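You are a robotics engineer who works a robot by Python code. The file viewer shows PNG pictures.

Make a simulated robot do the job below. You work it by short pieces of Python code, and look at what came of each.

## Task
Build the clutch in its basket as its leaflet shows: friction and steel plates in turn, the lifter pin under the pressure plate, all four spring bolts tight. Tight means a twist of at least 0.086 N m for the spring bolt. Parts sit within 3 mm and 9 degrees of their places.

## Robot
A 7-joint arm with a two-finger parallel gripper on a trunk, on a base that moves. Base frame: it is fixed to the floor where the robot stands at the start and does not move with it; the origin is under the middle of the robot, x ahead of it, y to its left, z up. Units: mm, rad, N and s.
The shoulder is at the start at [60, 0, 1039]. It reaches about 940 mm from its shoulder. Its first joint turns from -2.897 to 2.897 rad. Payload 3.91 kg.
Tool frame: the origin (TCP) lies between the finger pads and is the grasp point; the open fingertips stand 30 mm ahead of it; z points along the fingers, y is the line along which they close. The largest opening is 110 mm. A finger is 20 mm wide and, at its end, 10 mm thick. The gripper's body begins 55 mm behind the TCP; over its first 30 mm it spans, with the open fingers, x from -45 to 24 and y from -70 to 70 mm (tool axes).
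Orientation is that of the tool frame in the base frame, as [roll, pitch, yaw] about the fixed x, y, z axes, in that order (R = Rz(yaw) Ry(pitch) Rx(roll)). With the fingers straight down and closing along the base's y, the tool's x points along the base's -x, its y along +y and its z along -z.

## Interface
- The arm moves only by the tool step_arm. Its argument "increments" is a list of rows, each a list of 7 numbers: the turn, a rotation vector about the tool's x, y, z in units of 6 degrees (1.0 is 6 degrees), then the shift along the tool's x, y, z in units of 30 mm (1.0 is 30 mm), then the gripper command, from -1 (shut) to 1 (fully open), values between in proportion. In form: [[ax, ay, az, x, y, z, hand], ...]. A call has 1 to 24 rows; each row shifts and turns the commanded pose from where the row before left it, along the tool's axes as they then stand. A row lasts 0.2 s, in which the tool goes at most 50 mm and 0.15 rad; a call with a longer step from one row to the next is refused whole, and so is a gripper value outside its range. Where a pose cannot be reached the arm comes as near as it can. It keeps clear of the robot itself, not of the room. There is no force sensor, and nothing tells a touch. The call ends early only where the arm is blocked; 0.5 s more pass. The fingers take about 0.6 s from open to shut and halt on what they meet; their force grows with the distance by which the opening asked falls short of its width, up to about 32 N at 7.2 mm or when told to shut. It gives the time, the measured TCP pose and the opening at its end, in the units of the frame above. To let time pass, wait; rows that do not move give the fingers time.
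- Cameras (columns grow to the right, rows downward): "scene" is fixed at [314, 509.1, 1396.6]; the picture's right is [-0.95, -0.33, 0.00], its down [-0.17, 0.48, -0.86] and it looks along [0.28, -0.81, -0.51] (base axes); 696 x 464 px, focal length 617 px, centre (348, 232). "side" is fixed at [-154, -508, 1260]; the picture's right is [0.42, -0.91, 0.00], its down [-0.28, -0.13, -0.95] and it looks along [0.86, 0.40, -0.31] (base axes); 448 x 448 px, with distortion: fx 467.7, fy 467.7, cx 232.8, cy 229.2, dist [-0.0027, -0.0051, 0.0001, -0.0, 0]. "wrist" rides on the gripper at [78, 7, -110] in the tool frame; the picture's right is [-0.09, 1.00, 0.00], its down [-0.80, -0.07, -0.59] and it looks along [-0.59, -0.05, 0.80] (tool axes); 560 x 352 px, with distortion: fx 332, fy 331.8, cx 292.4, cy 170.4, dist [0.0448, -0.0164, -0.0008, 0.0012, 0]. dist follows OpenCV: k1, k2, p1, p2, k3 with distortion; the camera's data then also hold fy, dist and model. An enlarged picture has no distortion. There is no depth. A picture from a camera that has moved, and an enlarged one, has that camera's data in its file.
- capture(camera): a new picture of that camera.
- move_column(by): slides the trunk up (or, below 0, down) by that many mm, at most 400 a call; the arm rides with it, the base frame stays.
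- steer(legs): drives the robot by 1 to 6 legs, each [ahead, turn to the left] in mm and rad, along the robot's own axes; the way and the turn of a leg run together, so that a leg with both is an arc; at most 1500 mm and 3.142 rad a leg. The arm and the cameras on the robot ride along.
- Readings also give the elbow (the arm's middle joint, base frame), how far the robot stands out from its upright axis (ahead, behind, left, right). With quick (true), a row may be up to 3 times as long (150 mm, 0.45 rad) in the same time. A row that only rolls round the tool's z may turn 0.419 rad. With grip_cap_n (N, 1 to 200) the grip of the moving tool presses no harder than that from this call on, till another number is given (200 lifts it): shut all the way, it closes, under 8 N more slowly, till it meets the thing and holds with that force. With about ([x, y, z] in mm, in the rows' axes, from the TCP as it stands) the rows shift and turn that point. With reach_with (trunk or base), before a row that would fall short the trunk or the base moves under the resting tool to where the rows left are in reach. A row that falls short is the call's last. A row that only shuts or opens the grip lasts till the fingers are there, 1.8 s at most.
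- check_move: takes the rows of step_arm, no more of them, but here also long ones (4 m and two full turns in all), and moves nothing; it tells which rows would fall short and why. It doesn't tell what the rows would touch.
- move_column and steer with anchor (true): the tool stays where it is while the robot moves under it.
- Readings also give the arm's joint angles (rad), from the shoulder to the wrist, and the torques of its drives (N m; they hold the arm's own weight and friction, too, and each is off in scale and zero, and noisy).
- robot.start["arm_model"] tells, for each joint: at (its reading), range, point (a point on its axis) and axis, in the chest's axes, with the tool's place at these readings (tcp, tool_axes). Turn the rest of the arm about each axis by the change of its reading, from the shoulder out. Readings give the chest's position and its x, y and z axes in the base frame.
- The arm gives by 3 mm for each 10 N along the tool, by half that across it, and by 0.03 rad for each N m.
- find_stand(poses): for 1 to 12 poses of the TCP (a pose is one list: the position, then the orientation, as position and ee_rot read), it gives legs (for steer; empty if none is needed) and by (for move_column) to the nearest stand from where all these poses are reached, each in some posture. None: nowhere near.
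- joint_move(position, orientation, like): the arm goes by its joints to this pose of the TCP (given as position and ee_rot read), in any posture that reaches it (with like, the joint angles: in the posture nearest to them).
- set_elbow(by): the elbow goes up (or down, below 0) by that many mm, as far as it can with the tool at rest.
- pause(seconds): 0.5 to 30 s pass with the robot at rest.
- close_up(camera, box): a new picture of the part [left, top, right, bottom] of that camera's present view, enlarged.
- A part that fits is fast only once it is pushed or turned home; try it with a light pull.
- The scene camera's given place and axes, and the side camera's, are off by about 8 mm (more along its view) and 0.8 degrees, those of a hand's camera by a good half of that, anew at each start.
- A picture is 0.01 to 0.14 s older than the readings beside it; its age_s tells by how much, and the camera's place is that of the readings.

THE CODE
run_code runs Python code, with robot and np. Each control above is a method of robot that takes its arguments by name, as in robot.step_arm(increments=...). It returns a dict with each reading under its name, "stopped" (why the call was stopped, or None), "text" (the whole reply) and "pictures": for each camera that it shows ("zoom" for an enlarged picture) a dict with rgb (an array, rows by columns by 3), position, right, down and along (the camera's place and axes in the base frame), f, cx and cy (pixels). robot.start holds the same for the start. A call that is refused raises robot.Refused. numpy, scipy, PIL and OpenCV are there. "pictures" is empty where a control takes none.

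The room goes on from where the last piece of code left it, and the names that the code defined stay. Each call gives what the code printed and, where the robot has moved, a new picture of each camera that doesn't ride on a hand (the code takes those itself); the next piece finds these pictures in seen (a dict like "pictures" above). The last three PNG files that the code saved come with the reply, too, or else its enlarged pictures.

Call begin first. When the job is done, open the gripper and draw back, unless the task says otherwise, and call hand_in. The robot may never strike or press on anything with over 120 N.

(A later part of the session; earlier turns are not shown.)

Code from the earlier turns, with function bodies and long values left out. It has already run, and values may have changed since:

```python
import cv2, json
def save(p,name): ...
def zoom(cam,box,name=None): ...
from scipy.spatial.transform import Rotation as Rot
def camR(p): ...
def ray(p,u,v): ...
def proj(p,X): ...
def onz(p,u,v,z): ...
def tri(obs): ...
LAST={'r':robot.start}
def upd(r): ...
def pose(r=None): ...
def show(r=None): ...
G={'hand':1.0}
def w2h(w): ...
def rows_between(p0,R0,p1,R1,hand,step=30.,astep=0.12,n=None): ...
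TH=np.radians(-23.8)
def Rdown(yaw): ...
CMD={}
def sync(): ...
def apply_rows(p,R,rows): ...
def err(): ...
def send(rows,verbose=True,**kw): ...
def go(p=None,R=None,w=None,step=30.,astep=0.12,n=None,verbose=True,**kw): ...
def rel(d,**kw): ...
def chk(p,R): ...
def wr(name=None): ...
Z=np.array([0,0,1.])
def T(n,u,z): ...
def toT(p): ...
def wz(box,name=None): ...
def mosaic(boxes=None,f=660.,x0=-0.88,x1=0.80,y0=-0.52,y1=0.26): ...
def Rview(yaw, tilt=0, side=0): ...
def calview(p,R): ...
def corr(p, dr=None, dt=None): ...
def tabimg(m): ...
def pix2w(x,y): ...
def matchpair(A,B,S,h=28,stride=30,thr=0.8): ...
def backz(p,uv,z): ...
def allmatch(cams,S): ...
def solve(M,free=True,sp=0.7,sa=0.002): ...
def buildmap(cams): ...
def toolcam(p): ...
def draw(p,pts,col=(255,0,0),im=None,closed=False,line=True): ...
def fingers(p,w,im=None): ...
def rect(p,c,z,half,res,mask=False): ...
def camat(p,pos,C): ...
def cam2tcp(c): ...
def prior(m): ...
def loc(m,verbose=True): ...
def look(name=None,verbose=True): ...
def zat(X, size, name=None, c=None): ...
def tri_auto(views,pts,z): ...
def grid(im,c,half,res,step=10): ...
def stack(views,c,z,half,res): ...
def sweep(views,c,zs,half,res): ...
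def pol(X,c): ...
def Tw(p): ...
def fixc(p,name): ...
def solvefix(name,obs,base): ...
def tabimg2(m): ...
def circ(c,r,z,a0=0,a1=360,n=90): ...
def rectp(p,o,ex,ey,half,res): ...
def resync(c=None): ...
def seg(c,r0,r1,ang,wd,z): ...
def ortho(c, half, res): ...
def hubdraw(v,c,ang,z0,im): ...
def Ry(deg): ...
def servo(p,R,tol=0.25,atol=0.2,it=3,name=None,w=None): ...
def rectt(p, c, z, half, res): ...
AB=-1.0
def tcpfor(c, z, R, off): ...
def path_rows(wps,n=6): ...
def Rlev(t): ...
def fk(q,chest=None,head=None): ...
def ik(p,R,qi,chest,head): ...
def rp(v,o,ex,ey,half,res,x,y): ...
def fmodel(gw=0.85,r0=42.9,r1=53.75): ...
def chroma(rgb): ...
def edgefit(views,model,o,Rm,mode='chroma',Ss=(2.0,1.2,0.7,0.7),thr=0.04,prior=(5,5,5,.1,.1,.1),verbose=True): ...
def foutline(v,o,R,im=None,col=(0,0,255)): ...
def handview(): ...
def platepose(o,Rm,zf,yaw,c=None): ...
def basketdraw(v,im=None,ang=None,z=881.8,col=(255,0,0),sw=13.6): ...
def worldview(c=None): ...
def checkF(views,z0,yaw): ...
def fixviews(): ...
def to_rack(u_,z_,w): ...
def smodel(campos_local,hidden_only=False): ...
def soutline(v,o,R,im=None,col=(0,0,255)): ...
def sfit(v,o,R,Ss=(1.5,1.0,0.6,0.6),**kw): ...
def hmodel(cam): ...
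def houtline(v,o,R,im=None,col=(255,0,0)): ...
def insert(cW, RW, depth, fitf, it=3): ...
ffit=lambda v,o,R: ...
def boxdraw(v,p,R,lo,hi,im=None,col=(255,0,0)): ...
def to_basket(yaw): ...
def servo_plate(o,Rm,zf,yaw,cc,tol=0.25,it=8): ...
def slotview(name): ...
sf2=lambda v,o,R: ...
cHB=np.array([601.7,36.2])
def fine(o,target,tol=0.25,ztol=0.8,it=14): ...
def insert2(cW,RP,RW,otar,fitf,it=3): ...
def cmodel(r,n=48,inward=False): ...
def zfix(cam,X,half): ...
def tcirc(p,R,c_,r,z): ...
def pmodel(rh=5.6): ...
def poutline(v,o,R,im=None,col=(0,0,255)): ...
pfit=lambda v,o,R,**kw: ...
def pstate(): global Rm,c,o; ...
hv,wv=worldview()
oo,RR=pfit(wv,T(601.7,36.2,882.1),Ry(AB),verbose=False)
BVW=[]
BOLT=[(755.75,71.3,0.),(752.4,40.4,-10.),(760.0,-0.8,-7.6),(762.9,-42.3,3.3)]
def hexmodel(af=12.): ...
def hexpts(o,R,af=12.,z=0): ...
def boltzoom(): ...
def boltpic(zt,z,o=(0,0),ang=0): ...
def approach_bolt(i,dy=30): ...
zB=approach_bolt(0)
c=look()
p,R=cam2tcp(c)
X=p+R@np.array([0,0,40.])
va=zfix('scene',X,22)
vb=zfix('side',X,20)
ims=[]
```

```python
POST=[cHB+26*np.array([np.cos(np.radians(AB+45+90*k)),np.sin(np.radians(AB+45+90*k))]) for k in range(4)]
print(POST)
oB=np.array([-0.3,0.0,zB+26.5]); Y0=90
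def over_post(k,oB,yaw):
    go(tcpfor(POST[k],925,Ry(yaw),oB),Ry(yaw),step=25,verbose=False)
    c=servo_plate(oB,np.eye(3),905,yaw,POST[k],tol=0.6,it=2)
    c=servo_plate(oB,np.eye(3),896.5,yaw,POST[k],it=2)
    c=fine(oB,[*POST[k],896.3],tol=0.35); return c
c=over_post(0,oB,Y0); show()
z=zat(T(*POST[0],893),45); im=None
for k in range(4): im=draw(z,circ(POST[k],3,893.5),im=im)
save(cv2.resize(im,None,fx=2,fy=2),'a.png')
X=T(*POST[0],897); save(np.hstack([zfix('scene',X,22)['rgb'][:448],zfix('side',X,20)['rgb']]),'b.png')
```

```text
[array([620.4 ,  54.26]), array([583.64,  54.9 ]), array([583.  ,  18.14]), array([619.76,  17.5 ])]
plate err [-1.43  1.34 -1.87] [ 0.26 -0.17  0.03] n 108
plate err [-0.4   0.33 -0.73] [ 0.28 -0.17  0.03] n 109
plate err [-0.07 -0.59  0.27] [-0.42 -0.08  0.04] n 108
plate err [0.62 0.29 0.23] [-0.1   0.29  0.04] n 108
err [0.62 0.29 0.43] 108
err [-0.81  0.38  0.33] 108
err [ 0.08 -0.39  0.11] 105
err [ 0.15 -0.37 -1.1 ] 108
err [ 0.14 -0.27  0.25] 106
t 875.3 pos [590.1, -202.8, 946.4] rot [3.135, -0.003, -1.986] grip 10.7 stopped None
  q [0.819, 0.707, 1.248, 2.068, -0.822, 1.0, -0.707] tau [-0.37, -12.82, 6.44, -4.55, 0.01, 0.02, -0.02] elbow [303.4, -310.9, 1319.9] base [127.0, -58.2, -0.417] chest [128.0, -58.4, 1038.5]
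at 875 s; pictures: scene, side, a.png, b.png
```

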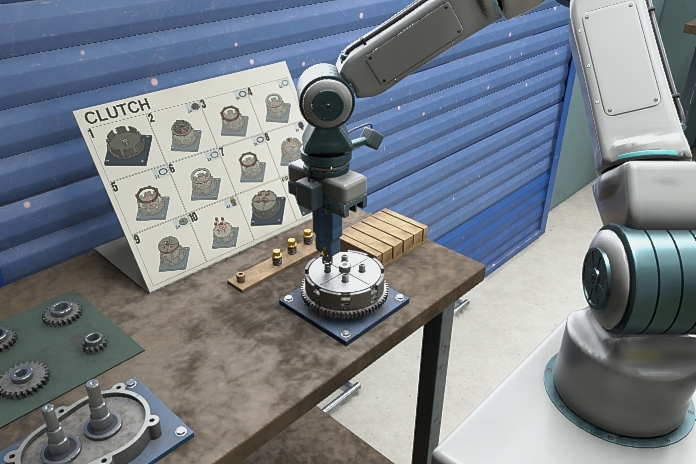

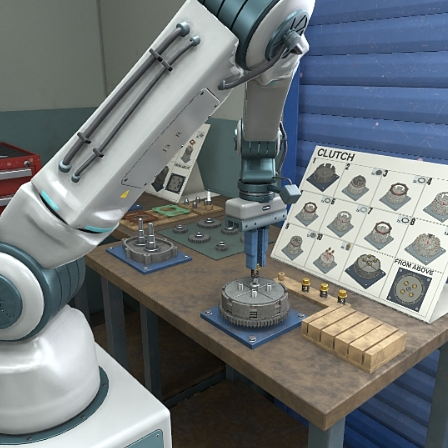

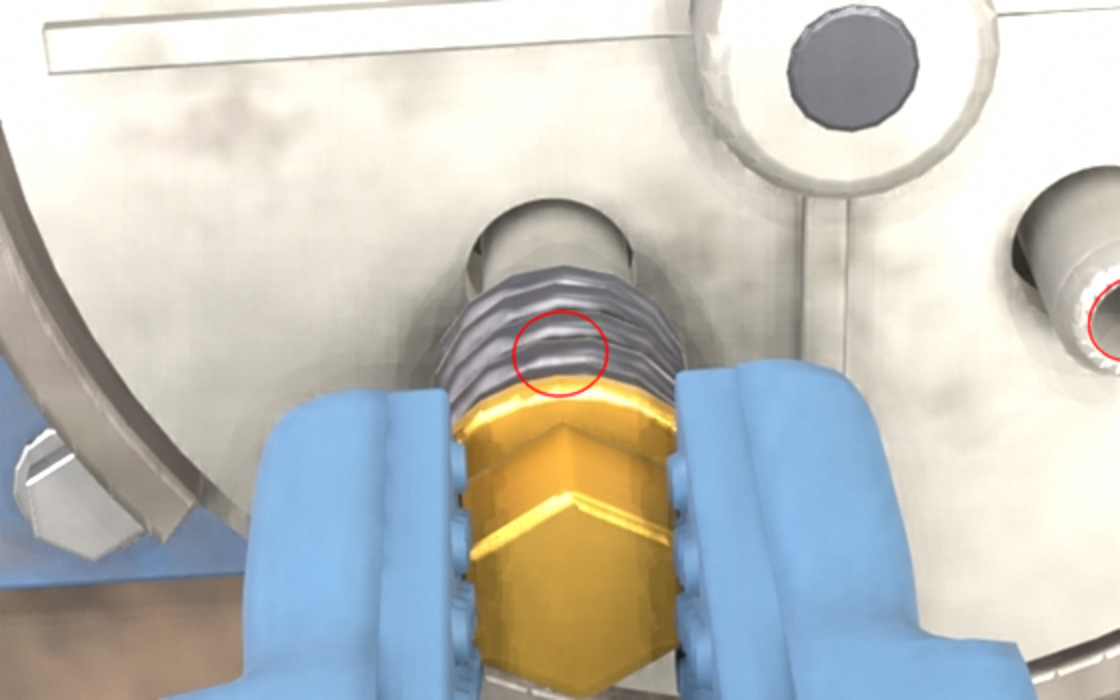

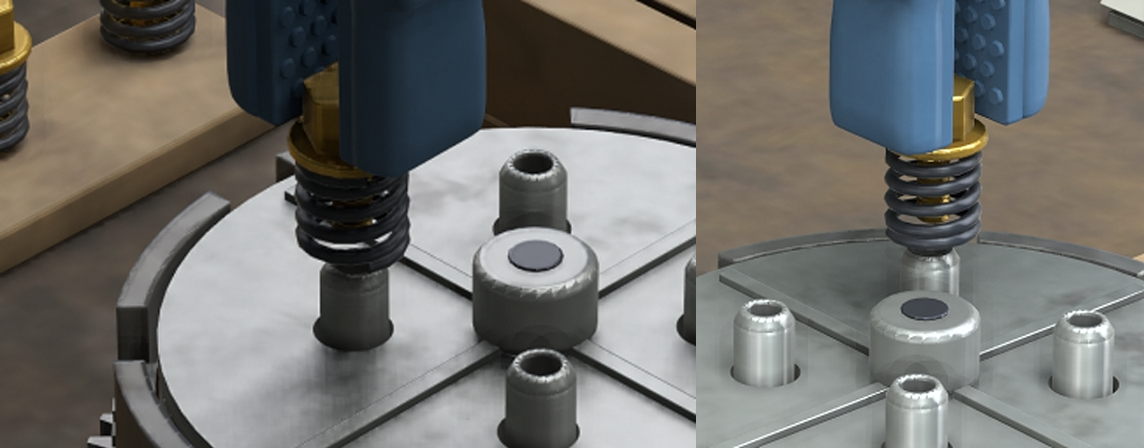

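```python
def bstate(tag=''):
    c=look(verbose=False); p,R=cam2tcp(c); t=toT(p); r=LAST['r']
    print(tag,'tcp',t,'d',toT(p+R@oB)[:2]-POST[KP],'hex top %.2f'%(t[2]-zB),'lag %.2f'%(t[2]-CMD['p'][2]),'tau',r['joint torques'],'w',r['grip_width'],'n',c['nloc']); return t
KP=0
for k in range(8):
    rel([0,0,-2.2],step=1.1,verbose=False); t=bstate(k)
    if t[2]-CMD['p'][2]>1.6: break
save(boltpic(boltzoom(),zB),'a.png')
X=T(*POST[0],897); save(np.hstack([zfix('scene',X,22)['rgb'][:448],zfix('side',X,20)['rgb']]),'b.png')
```

```text
0 tcp [620.84  53.84 945.09] d [ 0.18 -0.2 ] hex top 921.76 lag 0.92 tau [-0.57, -12.17, 6.24, -4.46, -0.08, -0.04, 0.03] w 10.7 n 108
1 tcp [621.67  54.61 942.23] d [0.97 0.59] hex top 918.90 lag 0.26 tau [-0.32, -12.62, 6.54, -4.88, 0.07, 0.04, -0.03] w 10.7 n 107
2 tcp [621.57  54.38 941.62] d [0.89 0.34] hex top 918.29 lag 1.85 tau [-0.82, -12.42, 6.41, -4.56, -0.03, -0.13, 0.02] w 10.7 n 108
at 878 s; pictures: scene, side, a.png, b.png
```

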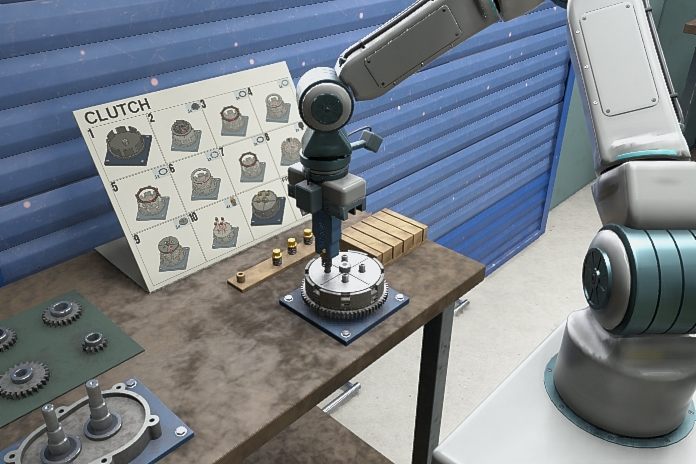

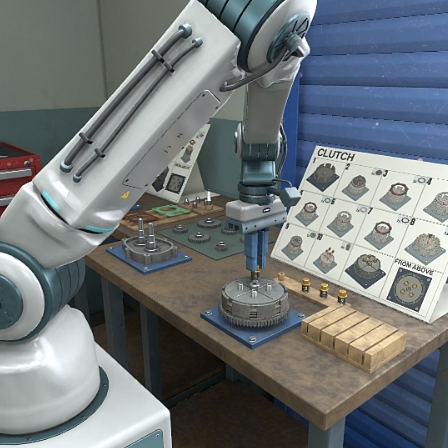

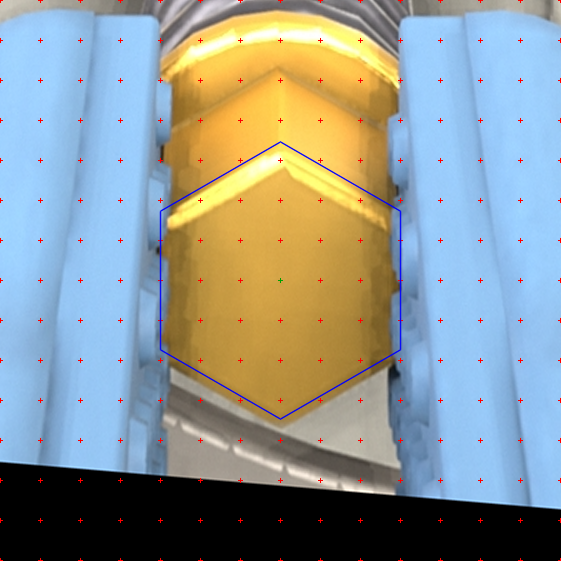

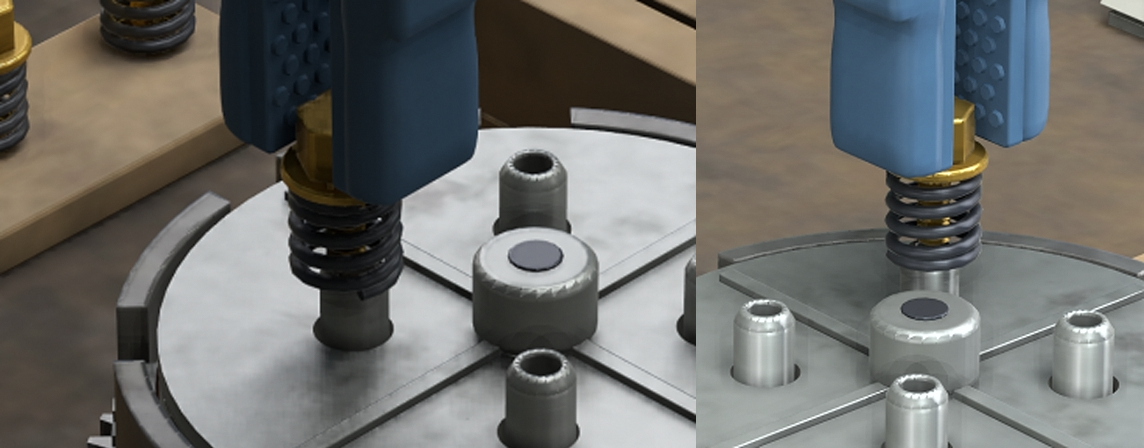

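```python
rel(T(-0.9,-0.4,2.0),verbose=False); t=bstate('up')
for k in range(10):
    c=look(verbose=False); p,R=cam2tcp(c); d=toT(p+R@oB)[:2]-POST[KP]
    corr_=-d*0.6 if np.hypot(*d)>0.35 else np.zeros(2)
    rel(T(corr_[0],corr_[1],-1.5),step=1.0,verbose=False); t=bstate(k)
    if t[2]-CMD['p'][2]>2.2: break
X=T(*POST[0],897); save(np.hstack([zfix('scene',X,22)['rgb'][:448],zfix('side',X,20)['rgb']]),'b.png')
```

```text
up tcp [620.03  54.33 942.94] d [-0.56  0.29] hex top 919.61 lag 1.16 tau [-0.27, -12.8, 6.61, -4.79, 0.09, 0.12, -0.05] w 10.7 n 108
0 tcp [620.37  54.4  942.11] d [-0.27  0.38] hex top 918.79 lag 1.84 tau [-0.81, -12.43, 6.32, -4.15, -0.07, -0.05, 0.03] w 10.7 n 108
1 tcp [620.89  53.76 940.5 ] d [ 0.24 -0.28] hex top 917.17 lag 1.73 tau [-0.73, -12.95, 6.15, -4.46, -0.11, -0.08, 0.04] w 10.7 n 108
2 tcp [621.07  53.81 939.04] d [ 0.42 -0.2 ] hex top 915.72 lag 1.77 tau [-0.83, -12.58, 6.31, -4.28, -0.14, -0.11, 0.02] w 10.7 n 106
3 tcp [621.02  53.98 936.15] d [ 0.4  -0.04] hex top 912.82 lag 0.38 tau [-0.69, -13.93, 6.69, -4.81, 0.03, 0.17, -0.01] w 10.7 n 106
4 tcp [620.85  54.12 935.98] d [0.3  0.06] hex top 912.66 lag 1.71 tau [-0.36, -13.11, 6.51, -3.52, 0.23, 0.17, 0.04] w 10.7 n 106
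5 tcp [620.44  54.22 935.93] d [-0.15  0.16] hex top 912.60 lag 3.16 tau [-1.16, -11.22, 4.95, -3.17, 0.01, -0.15, 0.05] w 10.7 n 107
at 882 s; pictures: scene, side, b.png
```

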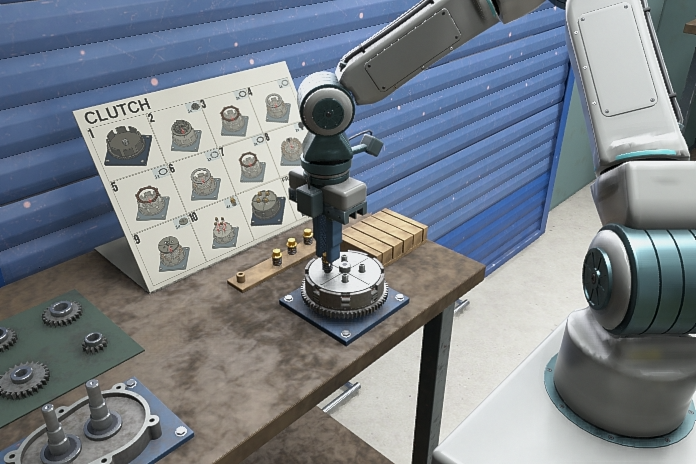

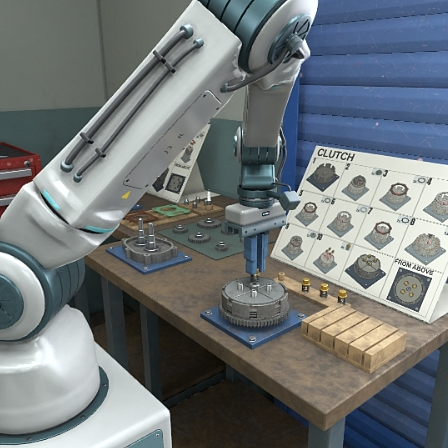

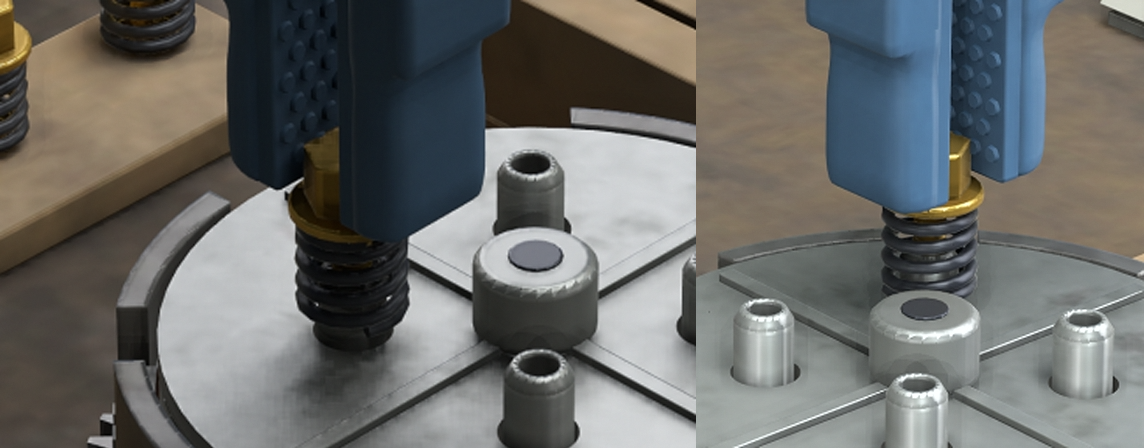

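```python
def turn(deg,dz=0.,rate=0.13,piv=None,verbose=False,**kw):
    # deg>0: clockwise from above, about the vertical through the pivot (tool frame)
    piv=np.array([oB[0],oB[1],0.]) if piv is None else np.array(piv,float)
    n=max(1,int(np.ceil(abs(np.radians(deg))/rate))); P0=CMD['p']+CMD['R']@piv; R0=CMD['R']; p,R=CMD['p'],CMD['R']; rows=[]
    for i in range(1,n+1):
        R1=R0@Rot.from_euler('z',deg*i/n,degrees=True).as_matrix(); p1=P0+Z*dz*i/n-R1@piv
        rows+=rows_between(p,R,p1,R1,G['hand'],n=1); p,R=p1,R1
    return send(rows,verbose,**kw)
def yawnow(R=None):
    R=pose()[1] if R is None else R; v=toT(-R[:,0]); return np.degrees(np.arctan2(v[1],v[0]))
rel([0,0,0.6],verbose=False)
for k in range(4):
    turn(50,-0.2); t=bstate('yaw %.1f q7 %.2f'%(yawnow(),LAST['r']['joint angles'][6]))
save(boltpic(boltzoom(),zB),'a.png')
X=T(*POST[0],897); save(np.hstack([zfix('scene',X,22)['rgb'][:448],zfix('side',X,20)['rgb']]),'b.png')
```

```text
yaw 40.0 q7 0.03 tcp [619.57  54.24 935.88] d [-0.6   0.18] hex top 912.55 lag 2.70 tau [0.34, -12.27, 3.62, -4.54, -0.29, 0.07, -0.09] w 10.7 n 157
yaw -10.2 q7 0.76 tcp [620.06  54.27 935.7 ] d [-0.04 -0.16] hex top 912.37 lag 2.73 tau [0.37, -12.19, 1.86, -4.7, -0.35, -0.11, -0.06] w 10.7 n 195
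yaw -60.0 q7 1.48 tcp [620.26  53.94 935.3 ] d [-0.03 -0.46] hex top 911.97 lag 2.53 tau [1.1, -12.0, 0.45, -4.53, -0.41, 0.32, -0.07] w 10.7 n 165
yaw -109.8 q7 2.24 tcp [620.93  54.84 935.19] d [0.35 0.5 ] hex top 911.86 lag 2.62 tau [0.51, -13.29, 0.11, -3.57, -0.21, 0.97, -0.04] w 10.7 n 49
at 889 s; pictures: scene, side, a.png, b.png
```

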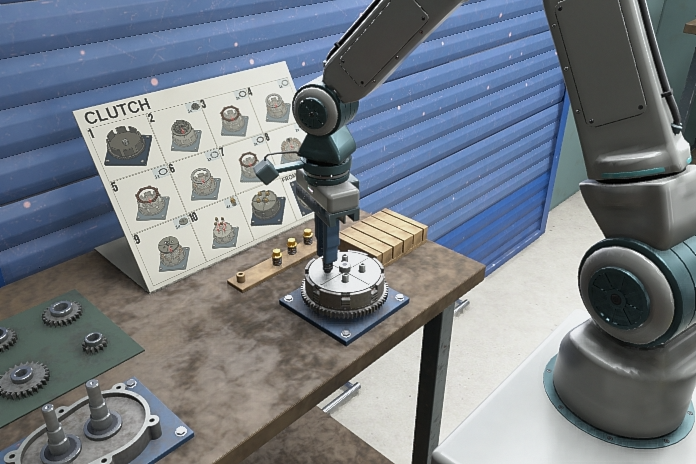

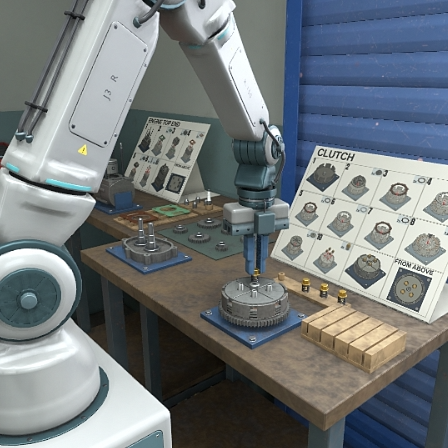

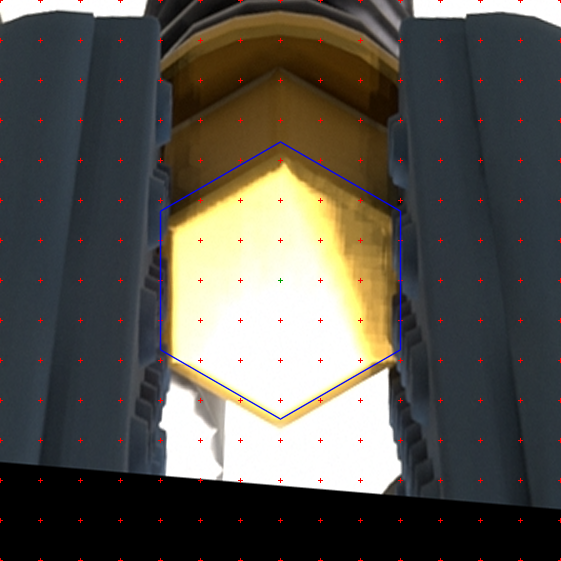

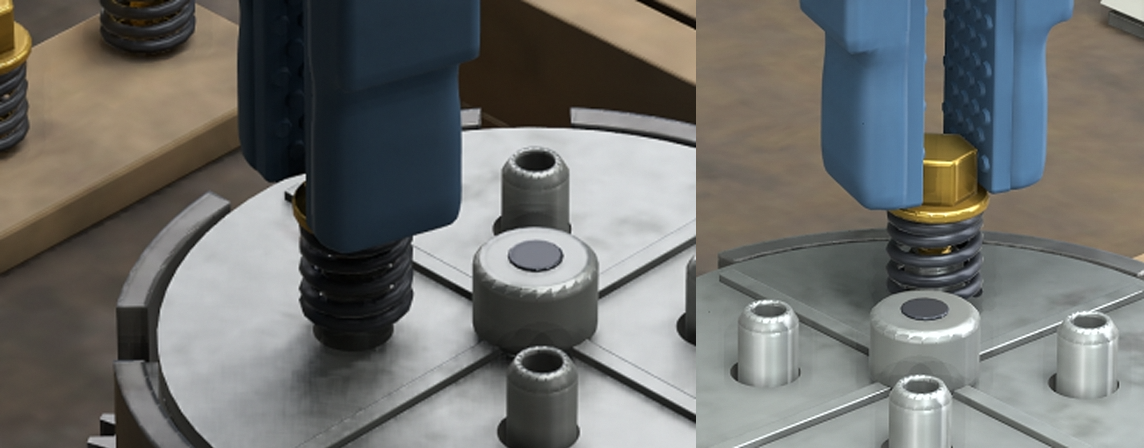

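```python
def hexfit(zt,z,o=(0,0),ang=0,Ss=(1.6,1.0,.6,.6)):
    oo,RR=edgefit([zt],hexmodel(12.0),np.array([o[0],o[1],z],float),Rot.from_euler('z',ang,degrees=True).as_matrix(),mode='grad',Ss=Ss,thr=25,prior=(2,2,.02,.0005,.0005,.3),verbose=False)
    return oo,np.degrees(Rot.from_matrix(RR).as_rotvec()[2])
rel([0,0,2.0],verbose=False); go(w=21,n=5,verbose=False); t=bstate('open')
HT=911.86
zt=boltzoom(); oo,a=hexfit(zt,t[2]-HT); print(oo,a); im1=boltpic(zt,t[2]-HT,oo,a)
resync(look(verbose=False)); go(T(*POST[KP],HT+23.8),verbose=False)
oB=np.array([0,0,oB[2]])
turn(-240,rate=0.14); upd(robot.pause(seconds=0.5)); t=bstate('back yaw %.1f q7 %.2f'%(yawnow(),LAST['r']['joint angles'][6]))
zt=boltzoom(); oo,a=hexfit(zt,t[2]-HT); print(oo,a); im2=boltpic(zt,t[2]-HT,oo,a)
save(np.hstack([im1,im2]),'a.png')
```

```text
open tcp [619.54  52.99 935.75] d [-1.29 -1.61] hex top 912.43 lag 1.18 tau [-0.36, -13.31, 1.6, -5.31, 0.03, -0.02, -0.01] w 21.0 n 48
[ 0.31  0.65 23.89] 0.2043258673667621
back yaw 130.1 q7 -1.29 tcp [621.03  54.9  935.99] d [0.75 0.63] hex top 912.67 lag 0.33 tau [-0.29, -13.82, 7.45, -4.03, 0.02, -0.01, 0.03] w 21.0 n 181
[ 0.51  1.27 24.13] -0.35909593459262623
at 899 s; pictures: scene, side, a.png
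```

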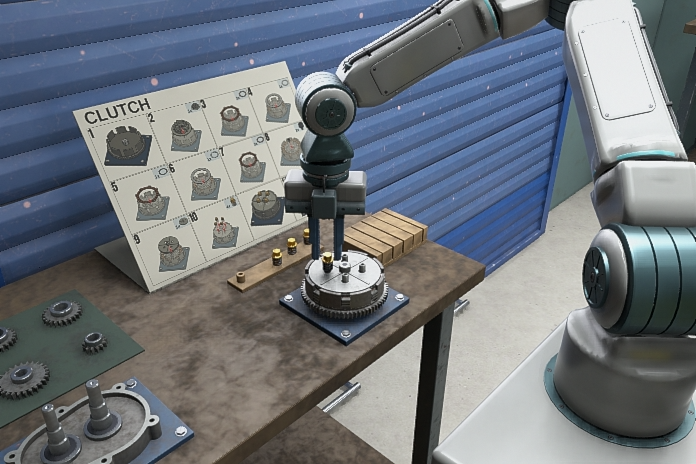

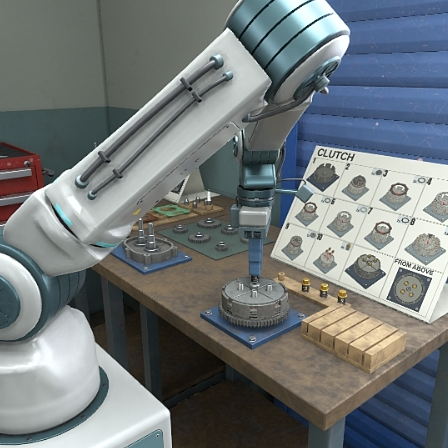

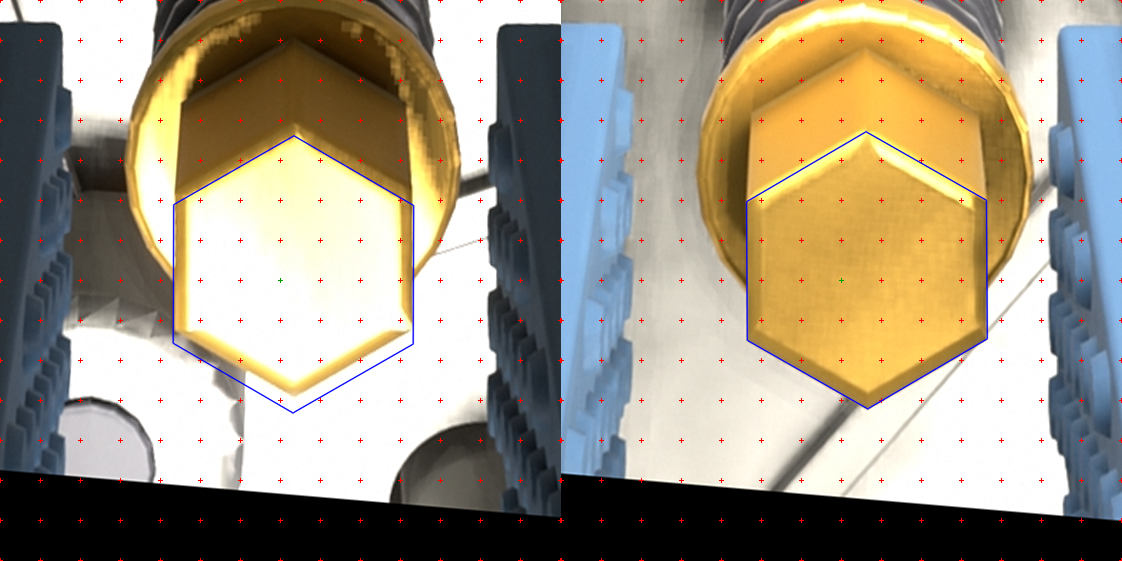

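```python
POST[0]=np.array([620.43,53.68]); PITCH=1.4
def tau7(n=4):
    v=[]
    for i in range(n): r=upd(robot.step_arm(increments=[[0,0,0,0,0,0,G['hand']]])); v.append(r['joint torques'][6])
    return np.mean(v)
def regrip(cap,hz=23.6,pic=None):
    # centre on the hex, match its flats, close
    global zB
    for k in range(3):
        upd(robot.pause(seconds=0.5)); c=look(verbose=False); p,R=cam2tcp(c)
        if c['nloc']>=15: resync(c)
        zt=boltzoom(); oo,a=hexfit(zt,p[2]-HT,(R.T@(T(*POST[KP],HT)-p))[:2])
        d=toT(T(*POST[KP],HT+hz)-p)
        if np.hypot(*d[:2])<0.7 and abs(d[2])<0.8 and abs(a)<2.5: break
        if k==2: break
        go(CMD['p']+T(*d)*0.8,Ry(yawnow(R)-(a if abs(a)>1 else 0)),verbose=False)
    if pic: save(boltpic(zt,p[2]-HT,oo,a),pic)
    zB=p[2]-HT; print('regrip: off',d,'hex',oo[:2],'ang %.1f'%a,'axis seen',toT(p+R@oo)[:2])
    go(w=15,n=1,verbose=False); go(w=0,n=6,grip_cap_n=cap,verbose=False)
def stroke(total,chunk,tlim=0.1,press=0.6):
    global HT
    done=0; rel([0,0,-press],verbose=False); w0=LAST['r']['grip_width']
    while done<total-1e-6:
        d=min(chunk,total-done); turn(d,-PITCH*d/360); done+=d
        tq=tau7(3); r=LAST['r']; print('   turned %d yaw %.1f z %.1f tau7 %.3f w %.1f'%(done,yawnow(),r['position'][2],tq,r['grip_width']))
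        if abs(tq)>tlim or r['grip_width']>w0+0.5: print('   resistance'); break
    c=look(verbose=False); p,R=cam2tcp(c); zt=boltzoom(); HT=p[2]-zB; LAST['pic']=boltpic(zt,zB); print('   hex top %.2f'%HT,'tcp',toT(p),'n',c['nloc'])
    return done
def back(deg):
    rel([0,0,0.6],verbose=False); go(w=21,n=6,verbose=False); c=look(verbose=False)
    if c['nloc']>=15: resync(c)
    go(T(*POST[KP],HT+23.8),Ry(yawnow(CMD['R'])),verbose=False); turn(-deg,rate=0.14)
regrip(12); d=stroke(240,60); save(LAST['pic'],'a.png')
X=T(*POST[0],897); save(np.hstack([zfix('scene',X,22)['rgb'][:448],zfix('side',X,20)['rgb']]),'b.png')
```

```text
regrip: off [ 0.1  -0.56 -0.5 ] hex [0.42 0.34] ang -0.4 axis seen [620.41  53.7 ]
   turned 60 yaw 70.2 z 935.5 tau7 -0.057 w 11.4
   turned 120 yaw 10.0 z 935.6 tau7 -0.037 w 11.4
   turned 180 yaw -49.7 z 935.5 tau7 -0.063 w 11.4
   turned 240 yaw -110.0 z 935.6 tau7 -0.043 w 11.4
   hex top 911.09 tcp [620.19  53.13 935.2 ] n 47
at 916 s; pictures: scene, side, a.png, b.png
```

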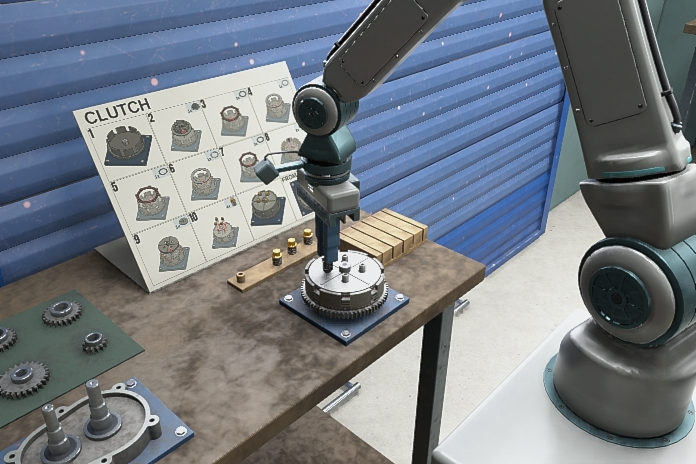

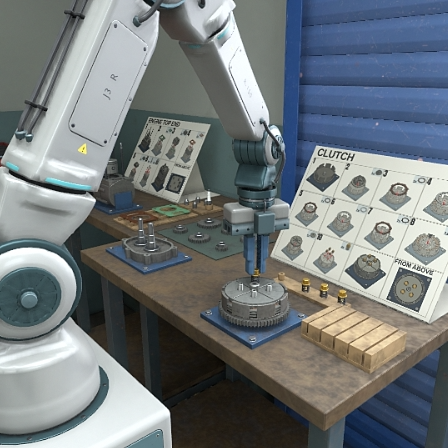

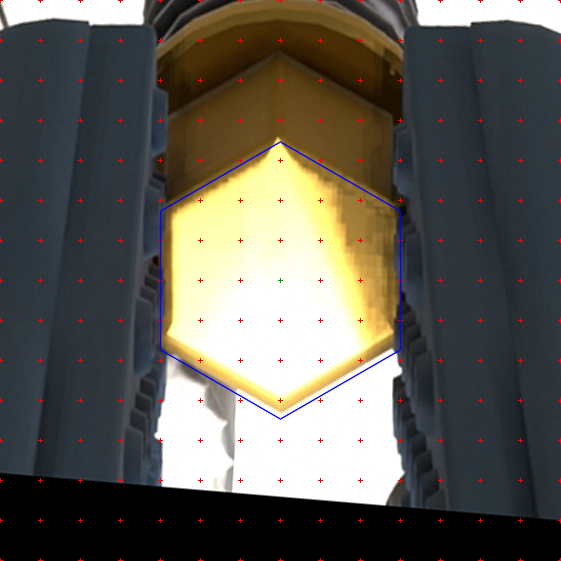

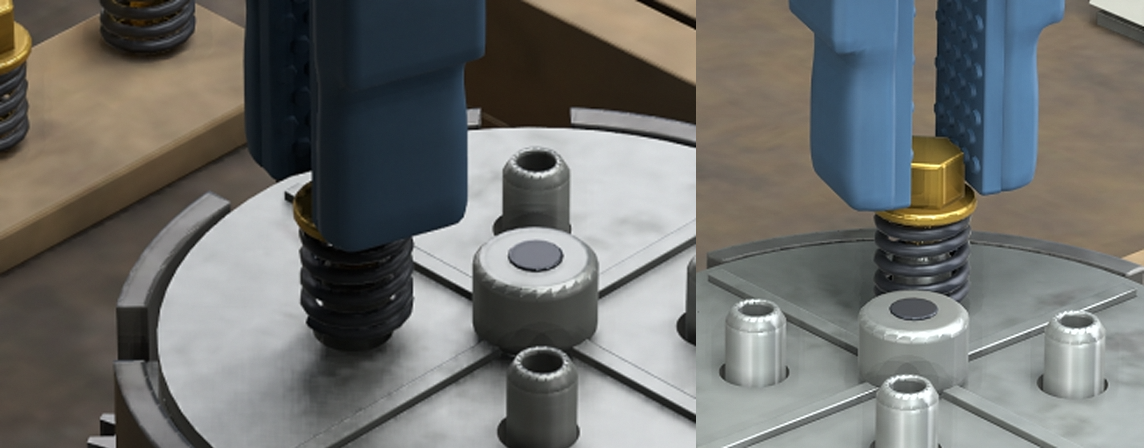

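```python
PITCH=1.25
for s_ in range(3):
    back(240); regrip(12); d=stroke(240,40)
    if d<240: break
save(LAST['pic'],'a.png')
X=T(*POST[0],897); save(np.hstack([zfix('scene',X,22)['rgb'][:448],zfix('side',X,20)['rgb']]),'b.png')
```

```text
regrip: off [-0.1   0.07  0.14] hex [-0.51 -0.05] ang -1.1 axis seen [620.27  53.95]
   turned 40 yaw 90.1 z 934.4 tau7 -0.047 w 11.4
   turned 80 yaw 49.7 z 934.4 tau7 0.007 w 11.4
   turned 120 yaw 9.8 z 933.1 tau7 -0.013 w 11.1
   turned 160 yaw -30.0 z 932.8 tau7 -0.027 w 11.1
   turned 200 yaw -70.1 z 933.0 tau7 -0.013 w 11.1
   turned 240 yaw -110.2 z 934.2 tau7 0.000 w 11.3
   hex top 910.50 tcp [620.73  53.62 933.96] n 48
regrip: off [-0.31 -0.48  0.9 ] hex [0.39 0.52] ang -0.7 axis seen [620.53  53.65]
   turned 40 yaw 89.6 z 934.4 tau7 0.000 w 11.0
   turned 80 yaw 49.7 z 934.3 tau7 -0.007 w 11.0
   turned 120 yaw 9.7 z 934.1 tau7 -0.073 w 11.0
   turned 160 yaw -30.0 z 934.0 tau7 -0.067 w 11.0
   turned 200 yaw -70.3 z 933.7 tau7 -0.047 w 11.0
   turned 240 yaw -110.2 z 933.6 tau7 -0.047 w 11.0
   hex top 910.50 tcp [620.39  53.11 933.2 ] n 46
regrip: off [-0.09  0.66 -0.19] hex [ 0.25 -0.72] ang 0.4 axis seen [621.    53.31]
   turned 40 yaw 90.9 z 934.1 tau7 0.003 w 11.3
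   turned 80 yaw 50.9 z 933.6 tau7 -0.030 w 11.3
   turned 120 yaw 10.6 z 933.4 tau7 0.007 w 11.4
   turned 160 yaw -29.3 z 933.2 tau7 -0.020 w 11.1
   turned 200 yaw -69.5 z 933.6 tau7 -0.013 w 11.1
   turned 240 yaw -109.3 z 932.9 tau7 -0.020 w 11.5
   hex top 909.24 tcp [620.9   53.35 933.03] n 48
at 1005 s; pictures: scene, side, a.png, b.png
```

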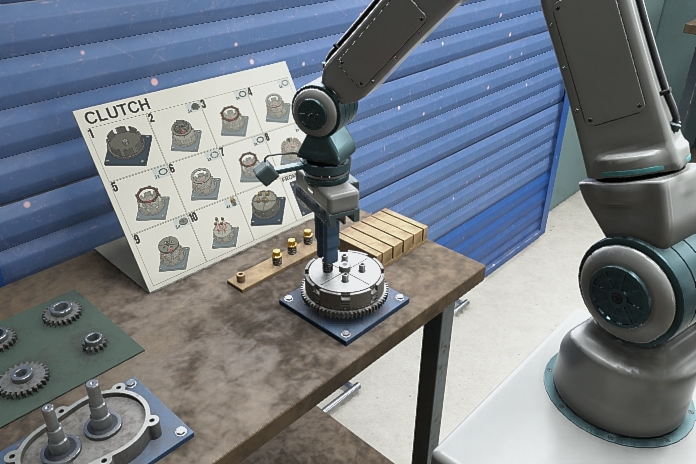

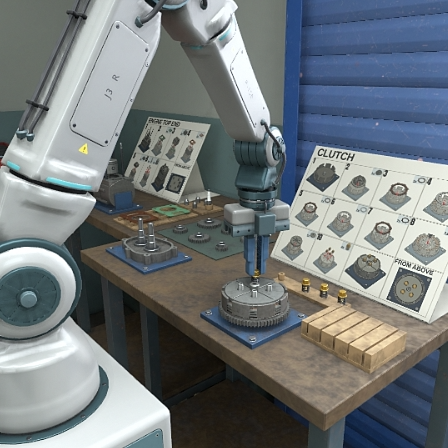

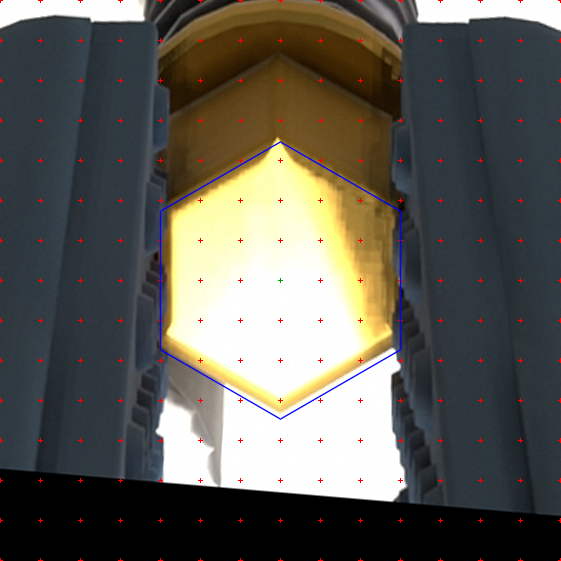

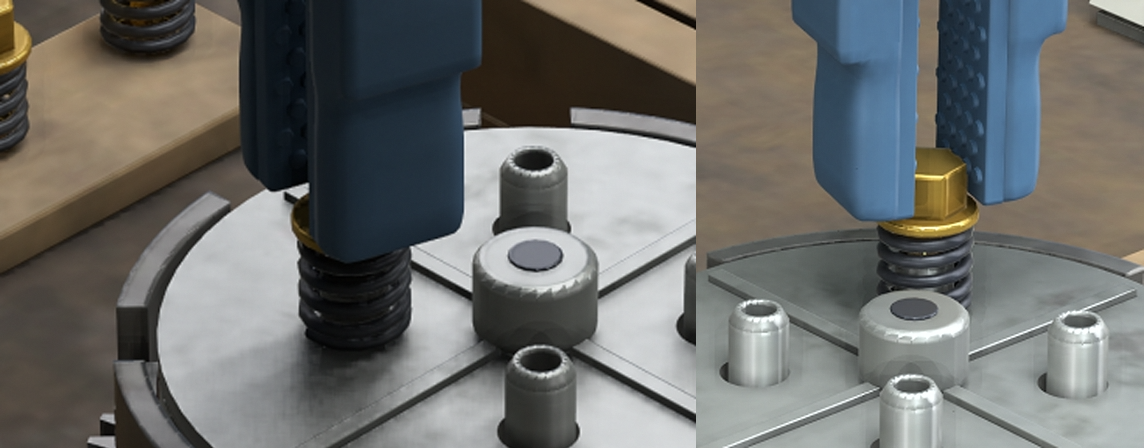

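```python
PITCH=1.0; POST[0]=np.array([620.6,53.55])
for s_ in range(2):
    back(240); regrip(12); d=stroke(240,20)
    if d<240: break
save(LAST['pic'],'a.png')
XV=T(620.4,54,897); save(np.hstack([zfix('scene',XV,22)['rgb'][:448],zfix('side',XV,20)['rgb']]),'b.png')
```

```text
regrip: off [0.18 0.4  0.07] hex [-0.1  -0.57] ang 0.4 axis seen [620.73  53.62]
   turned 20 yaw 111.6 z 932.2 tau7 0.027 w 11.1
   turned 40 yaw 91.4 z 932.2 tau7 -0.023 w 11.1
   turned 60 yaw 71.8 z 932.1 tau7 -0.057 w 11.1
   turned 80 yaw 51.6 z 932.6 tau7 -0.020 w 11.1
   turned 100 yaw 31.6 z 932.6 tau7 -0.023 w 11.4
   turned 120 yaw 11.7 z 932.5 tau7 0.017 w 11.2
   turned 140 yaw -8.5 z 932.5 tau7 0.017 w 11.4
   turned 160 yaw -28.5 z 932.5 tau7 -0.030 w 11.4
   turned 180 yaw -48.4 z 932.6 tau7 -0.013 w 11.4
   turned 200 yaw -68.6 z 932.0 tau7 -0.020 w 11.5
   turned 220 yaw -88.4 z 932.0 tau7 0.013 w 11.5
   turned 240 yaw -108.3 z 932.0 tau7 0.020 w 11.5
   hex top 908.94 tcp [620.92  52.92 932.47] n 48
regrip: off [ 0.39  0.37 -0.45] hex [ 0.75 -0.93] ang -0.2 axis seen [621.32  53.32]
   turned 20 yaw 113.2 z 932.1 tau7 -0.007 w 11.5
   turned 40 yaw 93.0 z 931.9 tau7 0.033 w 11.5
   turned 60 yaw 72.9 z 931.9 tau7 0.083 w 11.5
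   turned 80 yaw 53.1 z 932.2 tau7 -0.030 w 12.7
   resistance
   hex top 908.01 tcp [621.52  53.44 932.05] n 129
at 1062 s; pictures: scene, side, a.png, b.png
```

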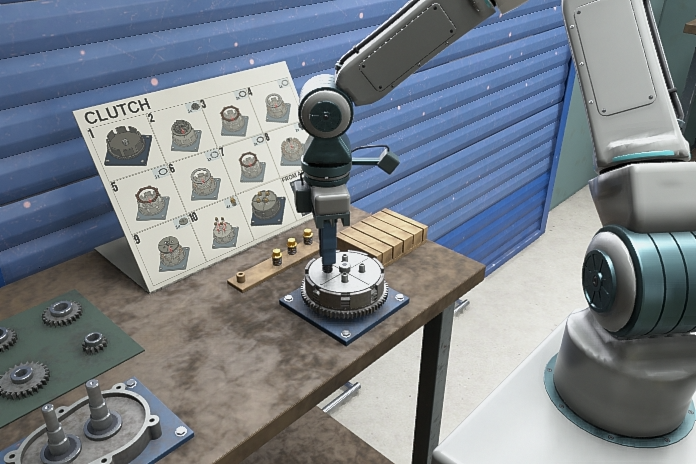

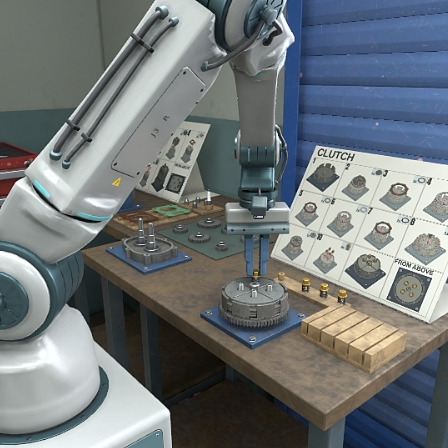

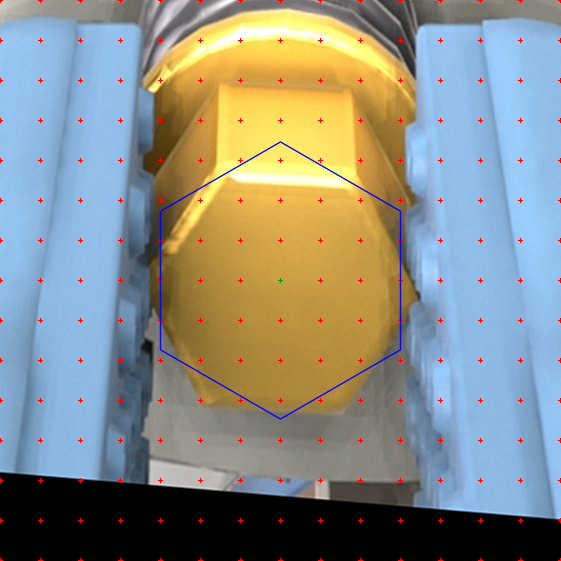

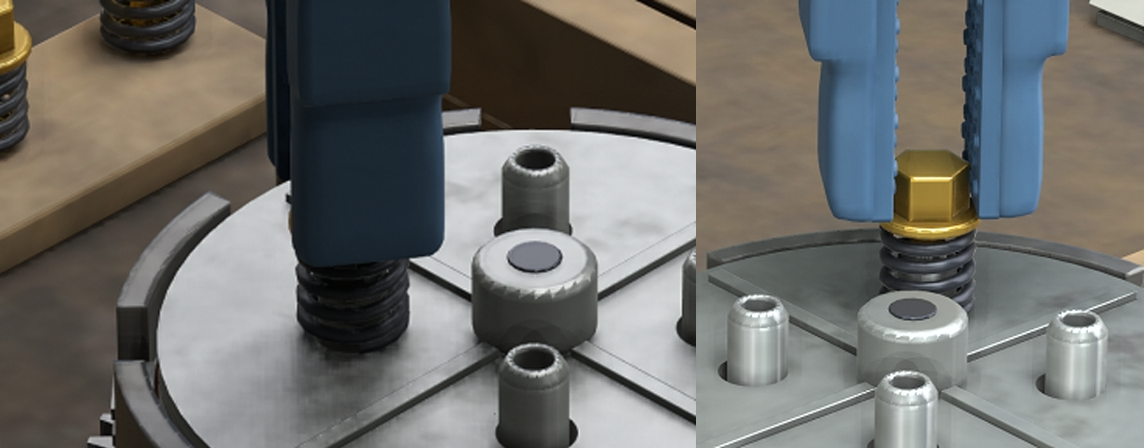

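```python
def leave():
    rel([0,0,0.6],verbose=False); go(w=22,n=6,verbose=False); rel([0,0,20],step=7,verbose=False); rel([0,0,25],verbose=False)
def measure_posts(ks,name='a.png'):
    V=[]
    for yaw in (0,75):
        go(T(602,36,965),Ry(yaw),w=70,verbose=False); upd(robot.pause(seconds=0.5)); c=look(verbose=False); resync()
        V.append(zat(T(602,36,893.5),52))
    out={};ims=[]
    for k in ks:
        o_,_=edgefit(V,cmodel(2.95,36,True),T(*POST[k],893.7),Ry(0),mode='grad',Ss=(1.0,.7,.5,.4),thr=25,prior=(2,2,1,.0005,.0005,.0005),verbose=False)
        out[k]=toT(o_); print('post',k,toT(o_),toT(o_)[:2]-POST[k])
    for v in V:
        im=v['rgb'].copy()
        for k in ks: im=draw(v,circ(out[k],2.95,out[k][2]),im=im)
        ims.append(cv2.resize(im,None,fx=1.5,fy=1.5))
    save(np.hstack(ims),name); return out
leave(); PO=measure_posts([1,2,3])
```

```text
post 1 [584.49  54.99 893.93] [0.85 0.08]
post 2 [582.9  18.3 893.9] [-0.09  0.16]
post 3 [619.59  16.72 893.99] [-0.17 -0.78]
at 1072 s; pictures: scene, side, a.png
```

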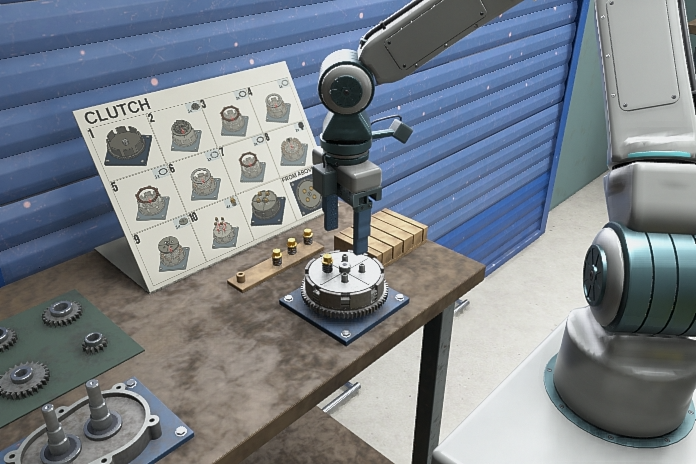

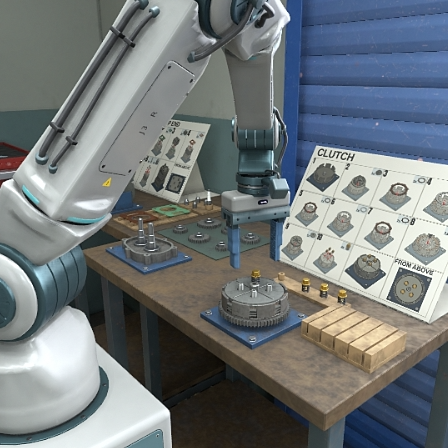

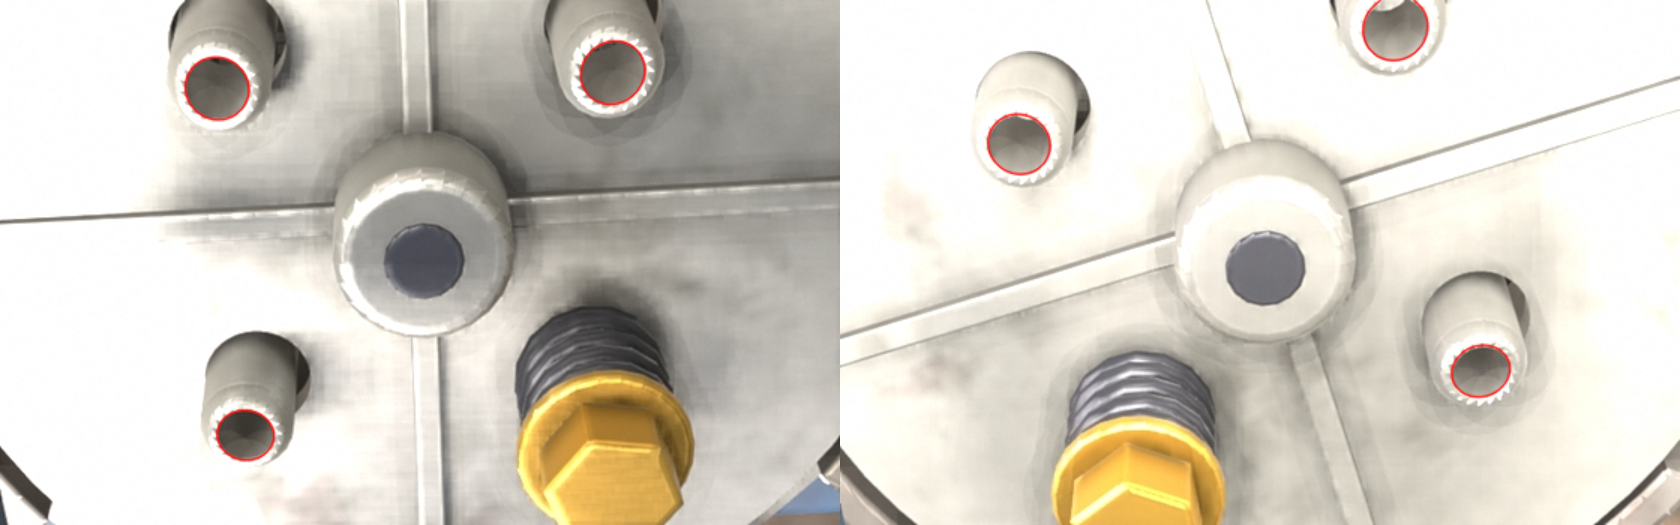

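```python
for k in PO: POST[k]=PO[k][:2]
POST[0]=POST[1]+POST[3]-POST[2]; print(POST)
def pick_bolt(i):
    global zB,oB
    zB=approach_bolt(i); zt=boltzoom(); oo,a=hexfit(zt,zB); im1=boltpic(zt,zB,oo,a); print('hex',oo,a)
    if abs(oo[1])>0.7: rel(CMD['R'][:,1]*oo[1]*0.8,verbose=False); upd(robot.pause(seconds=0.5)); c=look(verbose=False); zB=cam2tcp(c)[0][2]-856
    go(w=15,n=2,verbose=False); go(w=0,n=5,grip_cap_n=25)
    rel([0,0,8],step=3,verbose=False); rel([0,0,20],step=6,verbose=False); rel([0,0,60],step=15)
    upd(robot.pause(seconds=0.5)); c=look(verbose=False); resync(); zt=boltzoom(); oo,a=hexfit(zt,zB,(oo[0],0)); print('in hand',oo,a)
    save(np.hstack([im1,boltpic(zt,zB,oo,a)]),'a.png'); oB=np.array([oo[0],0,zB+26.5])
pick_bolt(1)
```

```text
[array([621.17,  53.4 ]), array([584.49,  54.99]), array([582.9,  18.3]), array([619.59,  16.72])]
servo 0 n 44 err [ 0.02 -0.25  0.03] [0.36 0.22 0.18]
servo 0 n 44 err [ 1.28  0.71 -0.48] [-0.02 -0.14  0.15]
servo 1 n 47 err [-0.04 -0.01  0.08] [-0.18  0.1  -0.12]
tcp [752.36  40.39 879.38] hex top at tool z 23.37811541021108
hex [ 0.23  0.05 23.38] 0.9939563021393222
at [ 704.6 -268.1  879.1] err [-0.08 -1.45 -0.28] [-0.01  0.07  0.04] grip 11.0 tau [-0.29, -19.0, 5.99, -4.72, 0.0, -0.02, -0.01]
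at [ 702.4 -268.5  967.9] err [-2.28 -1.85  0.52] [-0.02 -0.04  0.04] grip 11.0 tau [-0.45, -17.68, 5.47, -5.56, -0.08, -0.06, 0.03]
in hand [-0.77  0.27 23.38] 0.772951848550476
at 1084 s; pictures: scene, side, a.png
```

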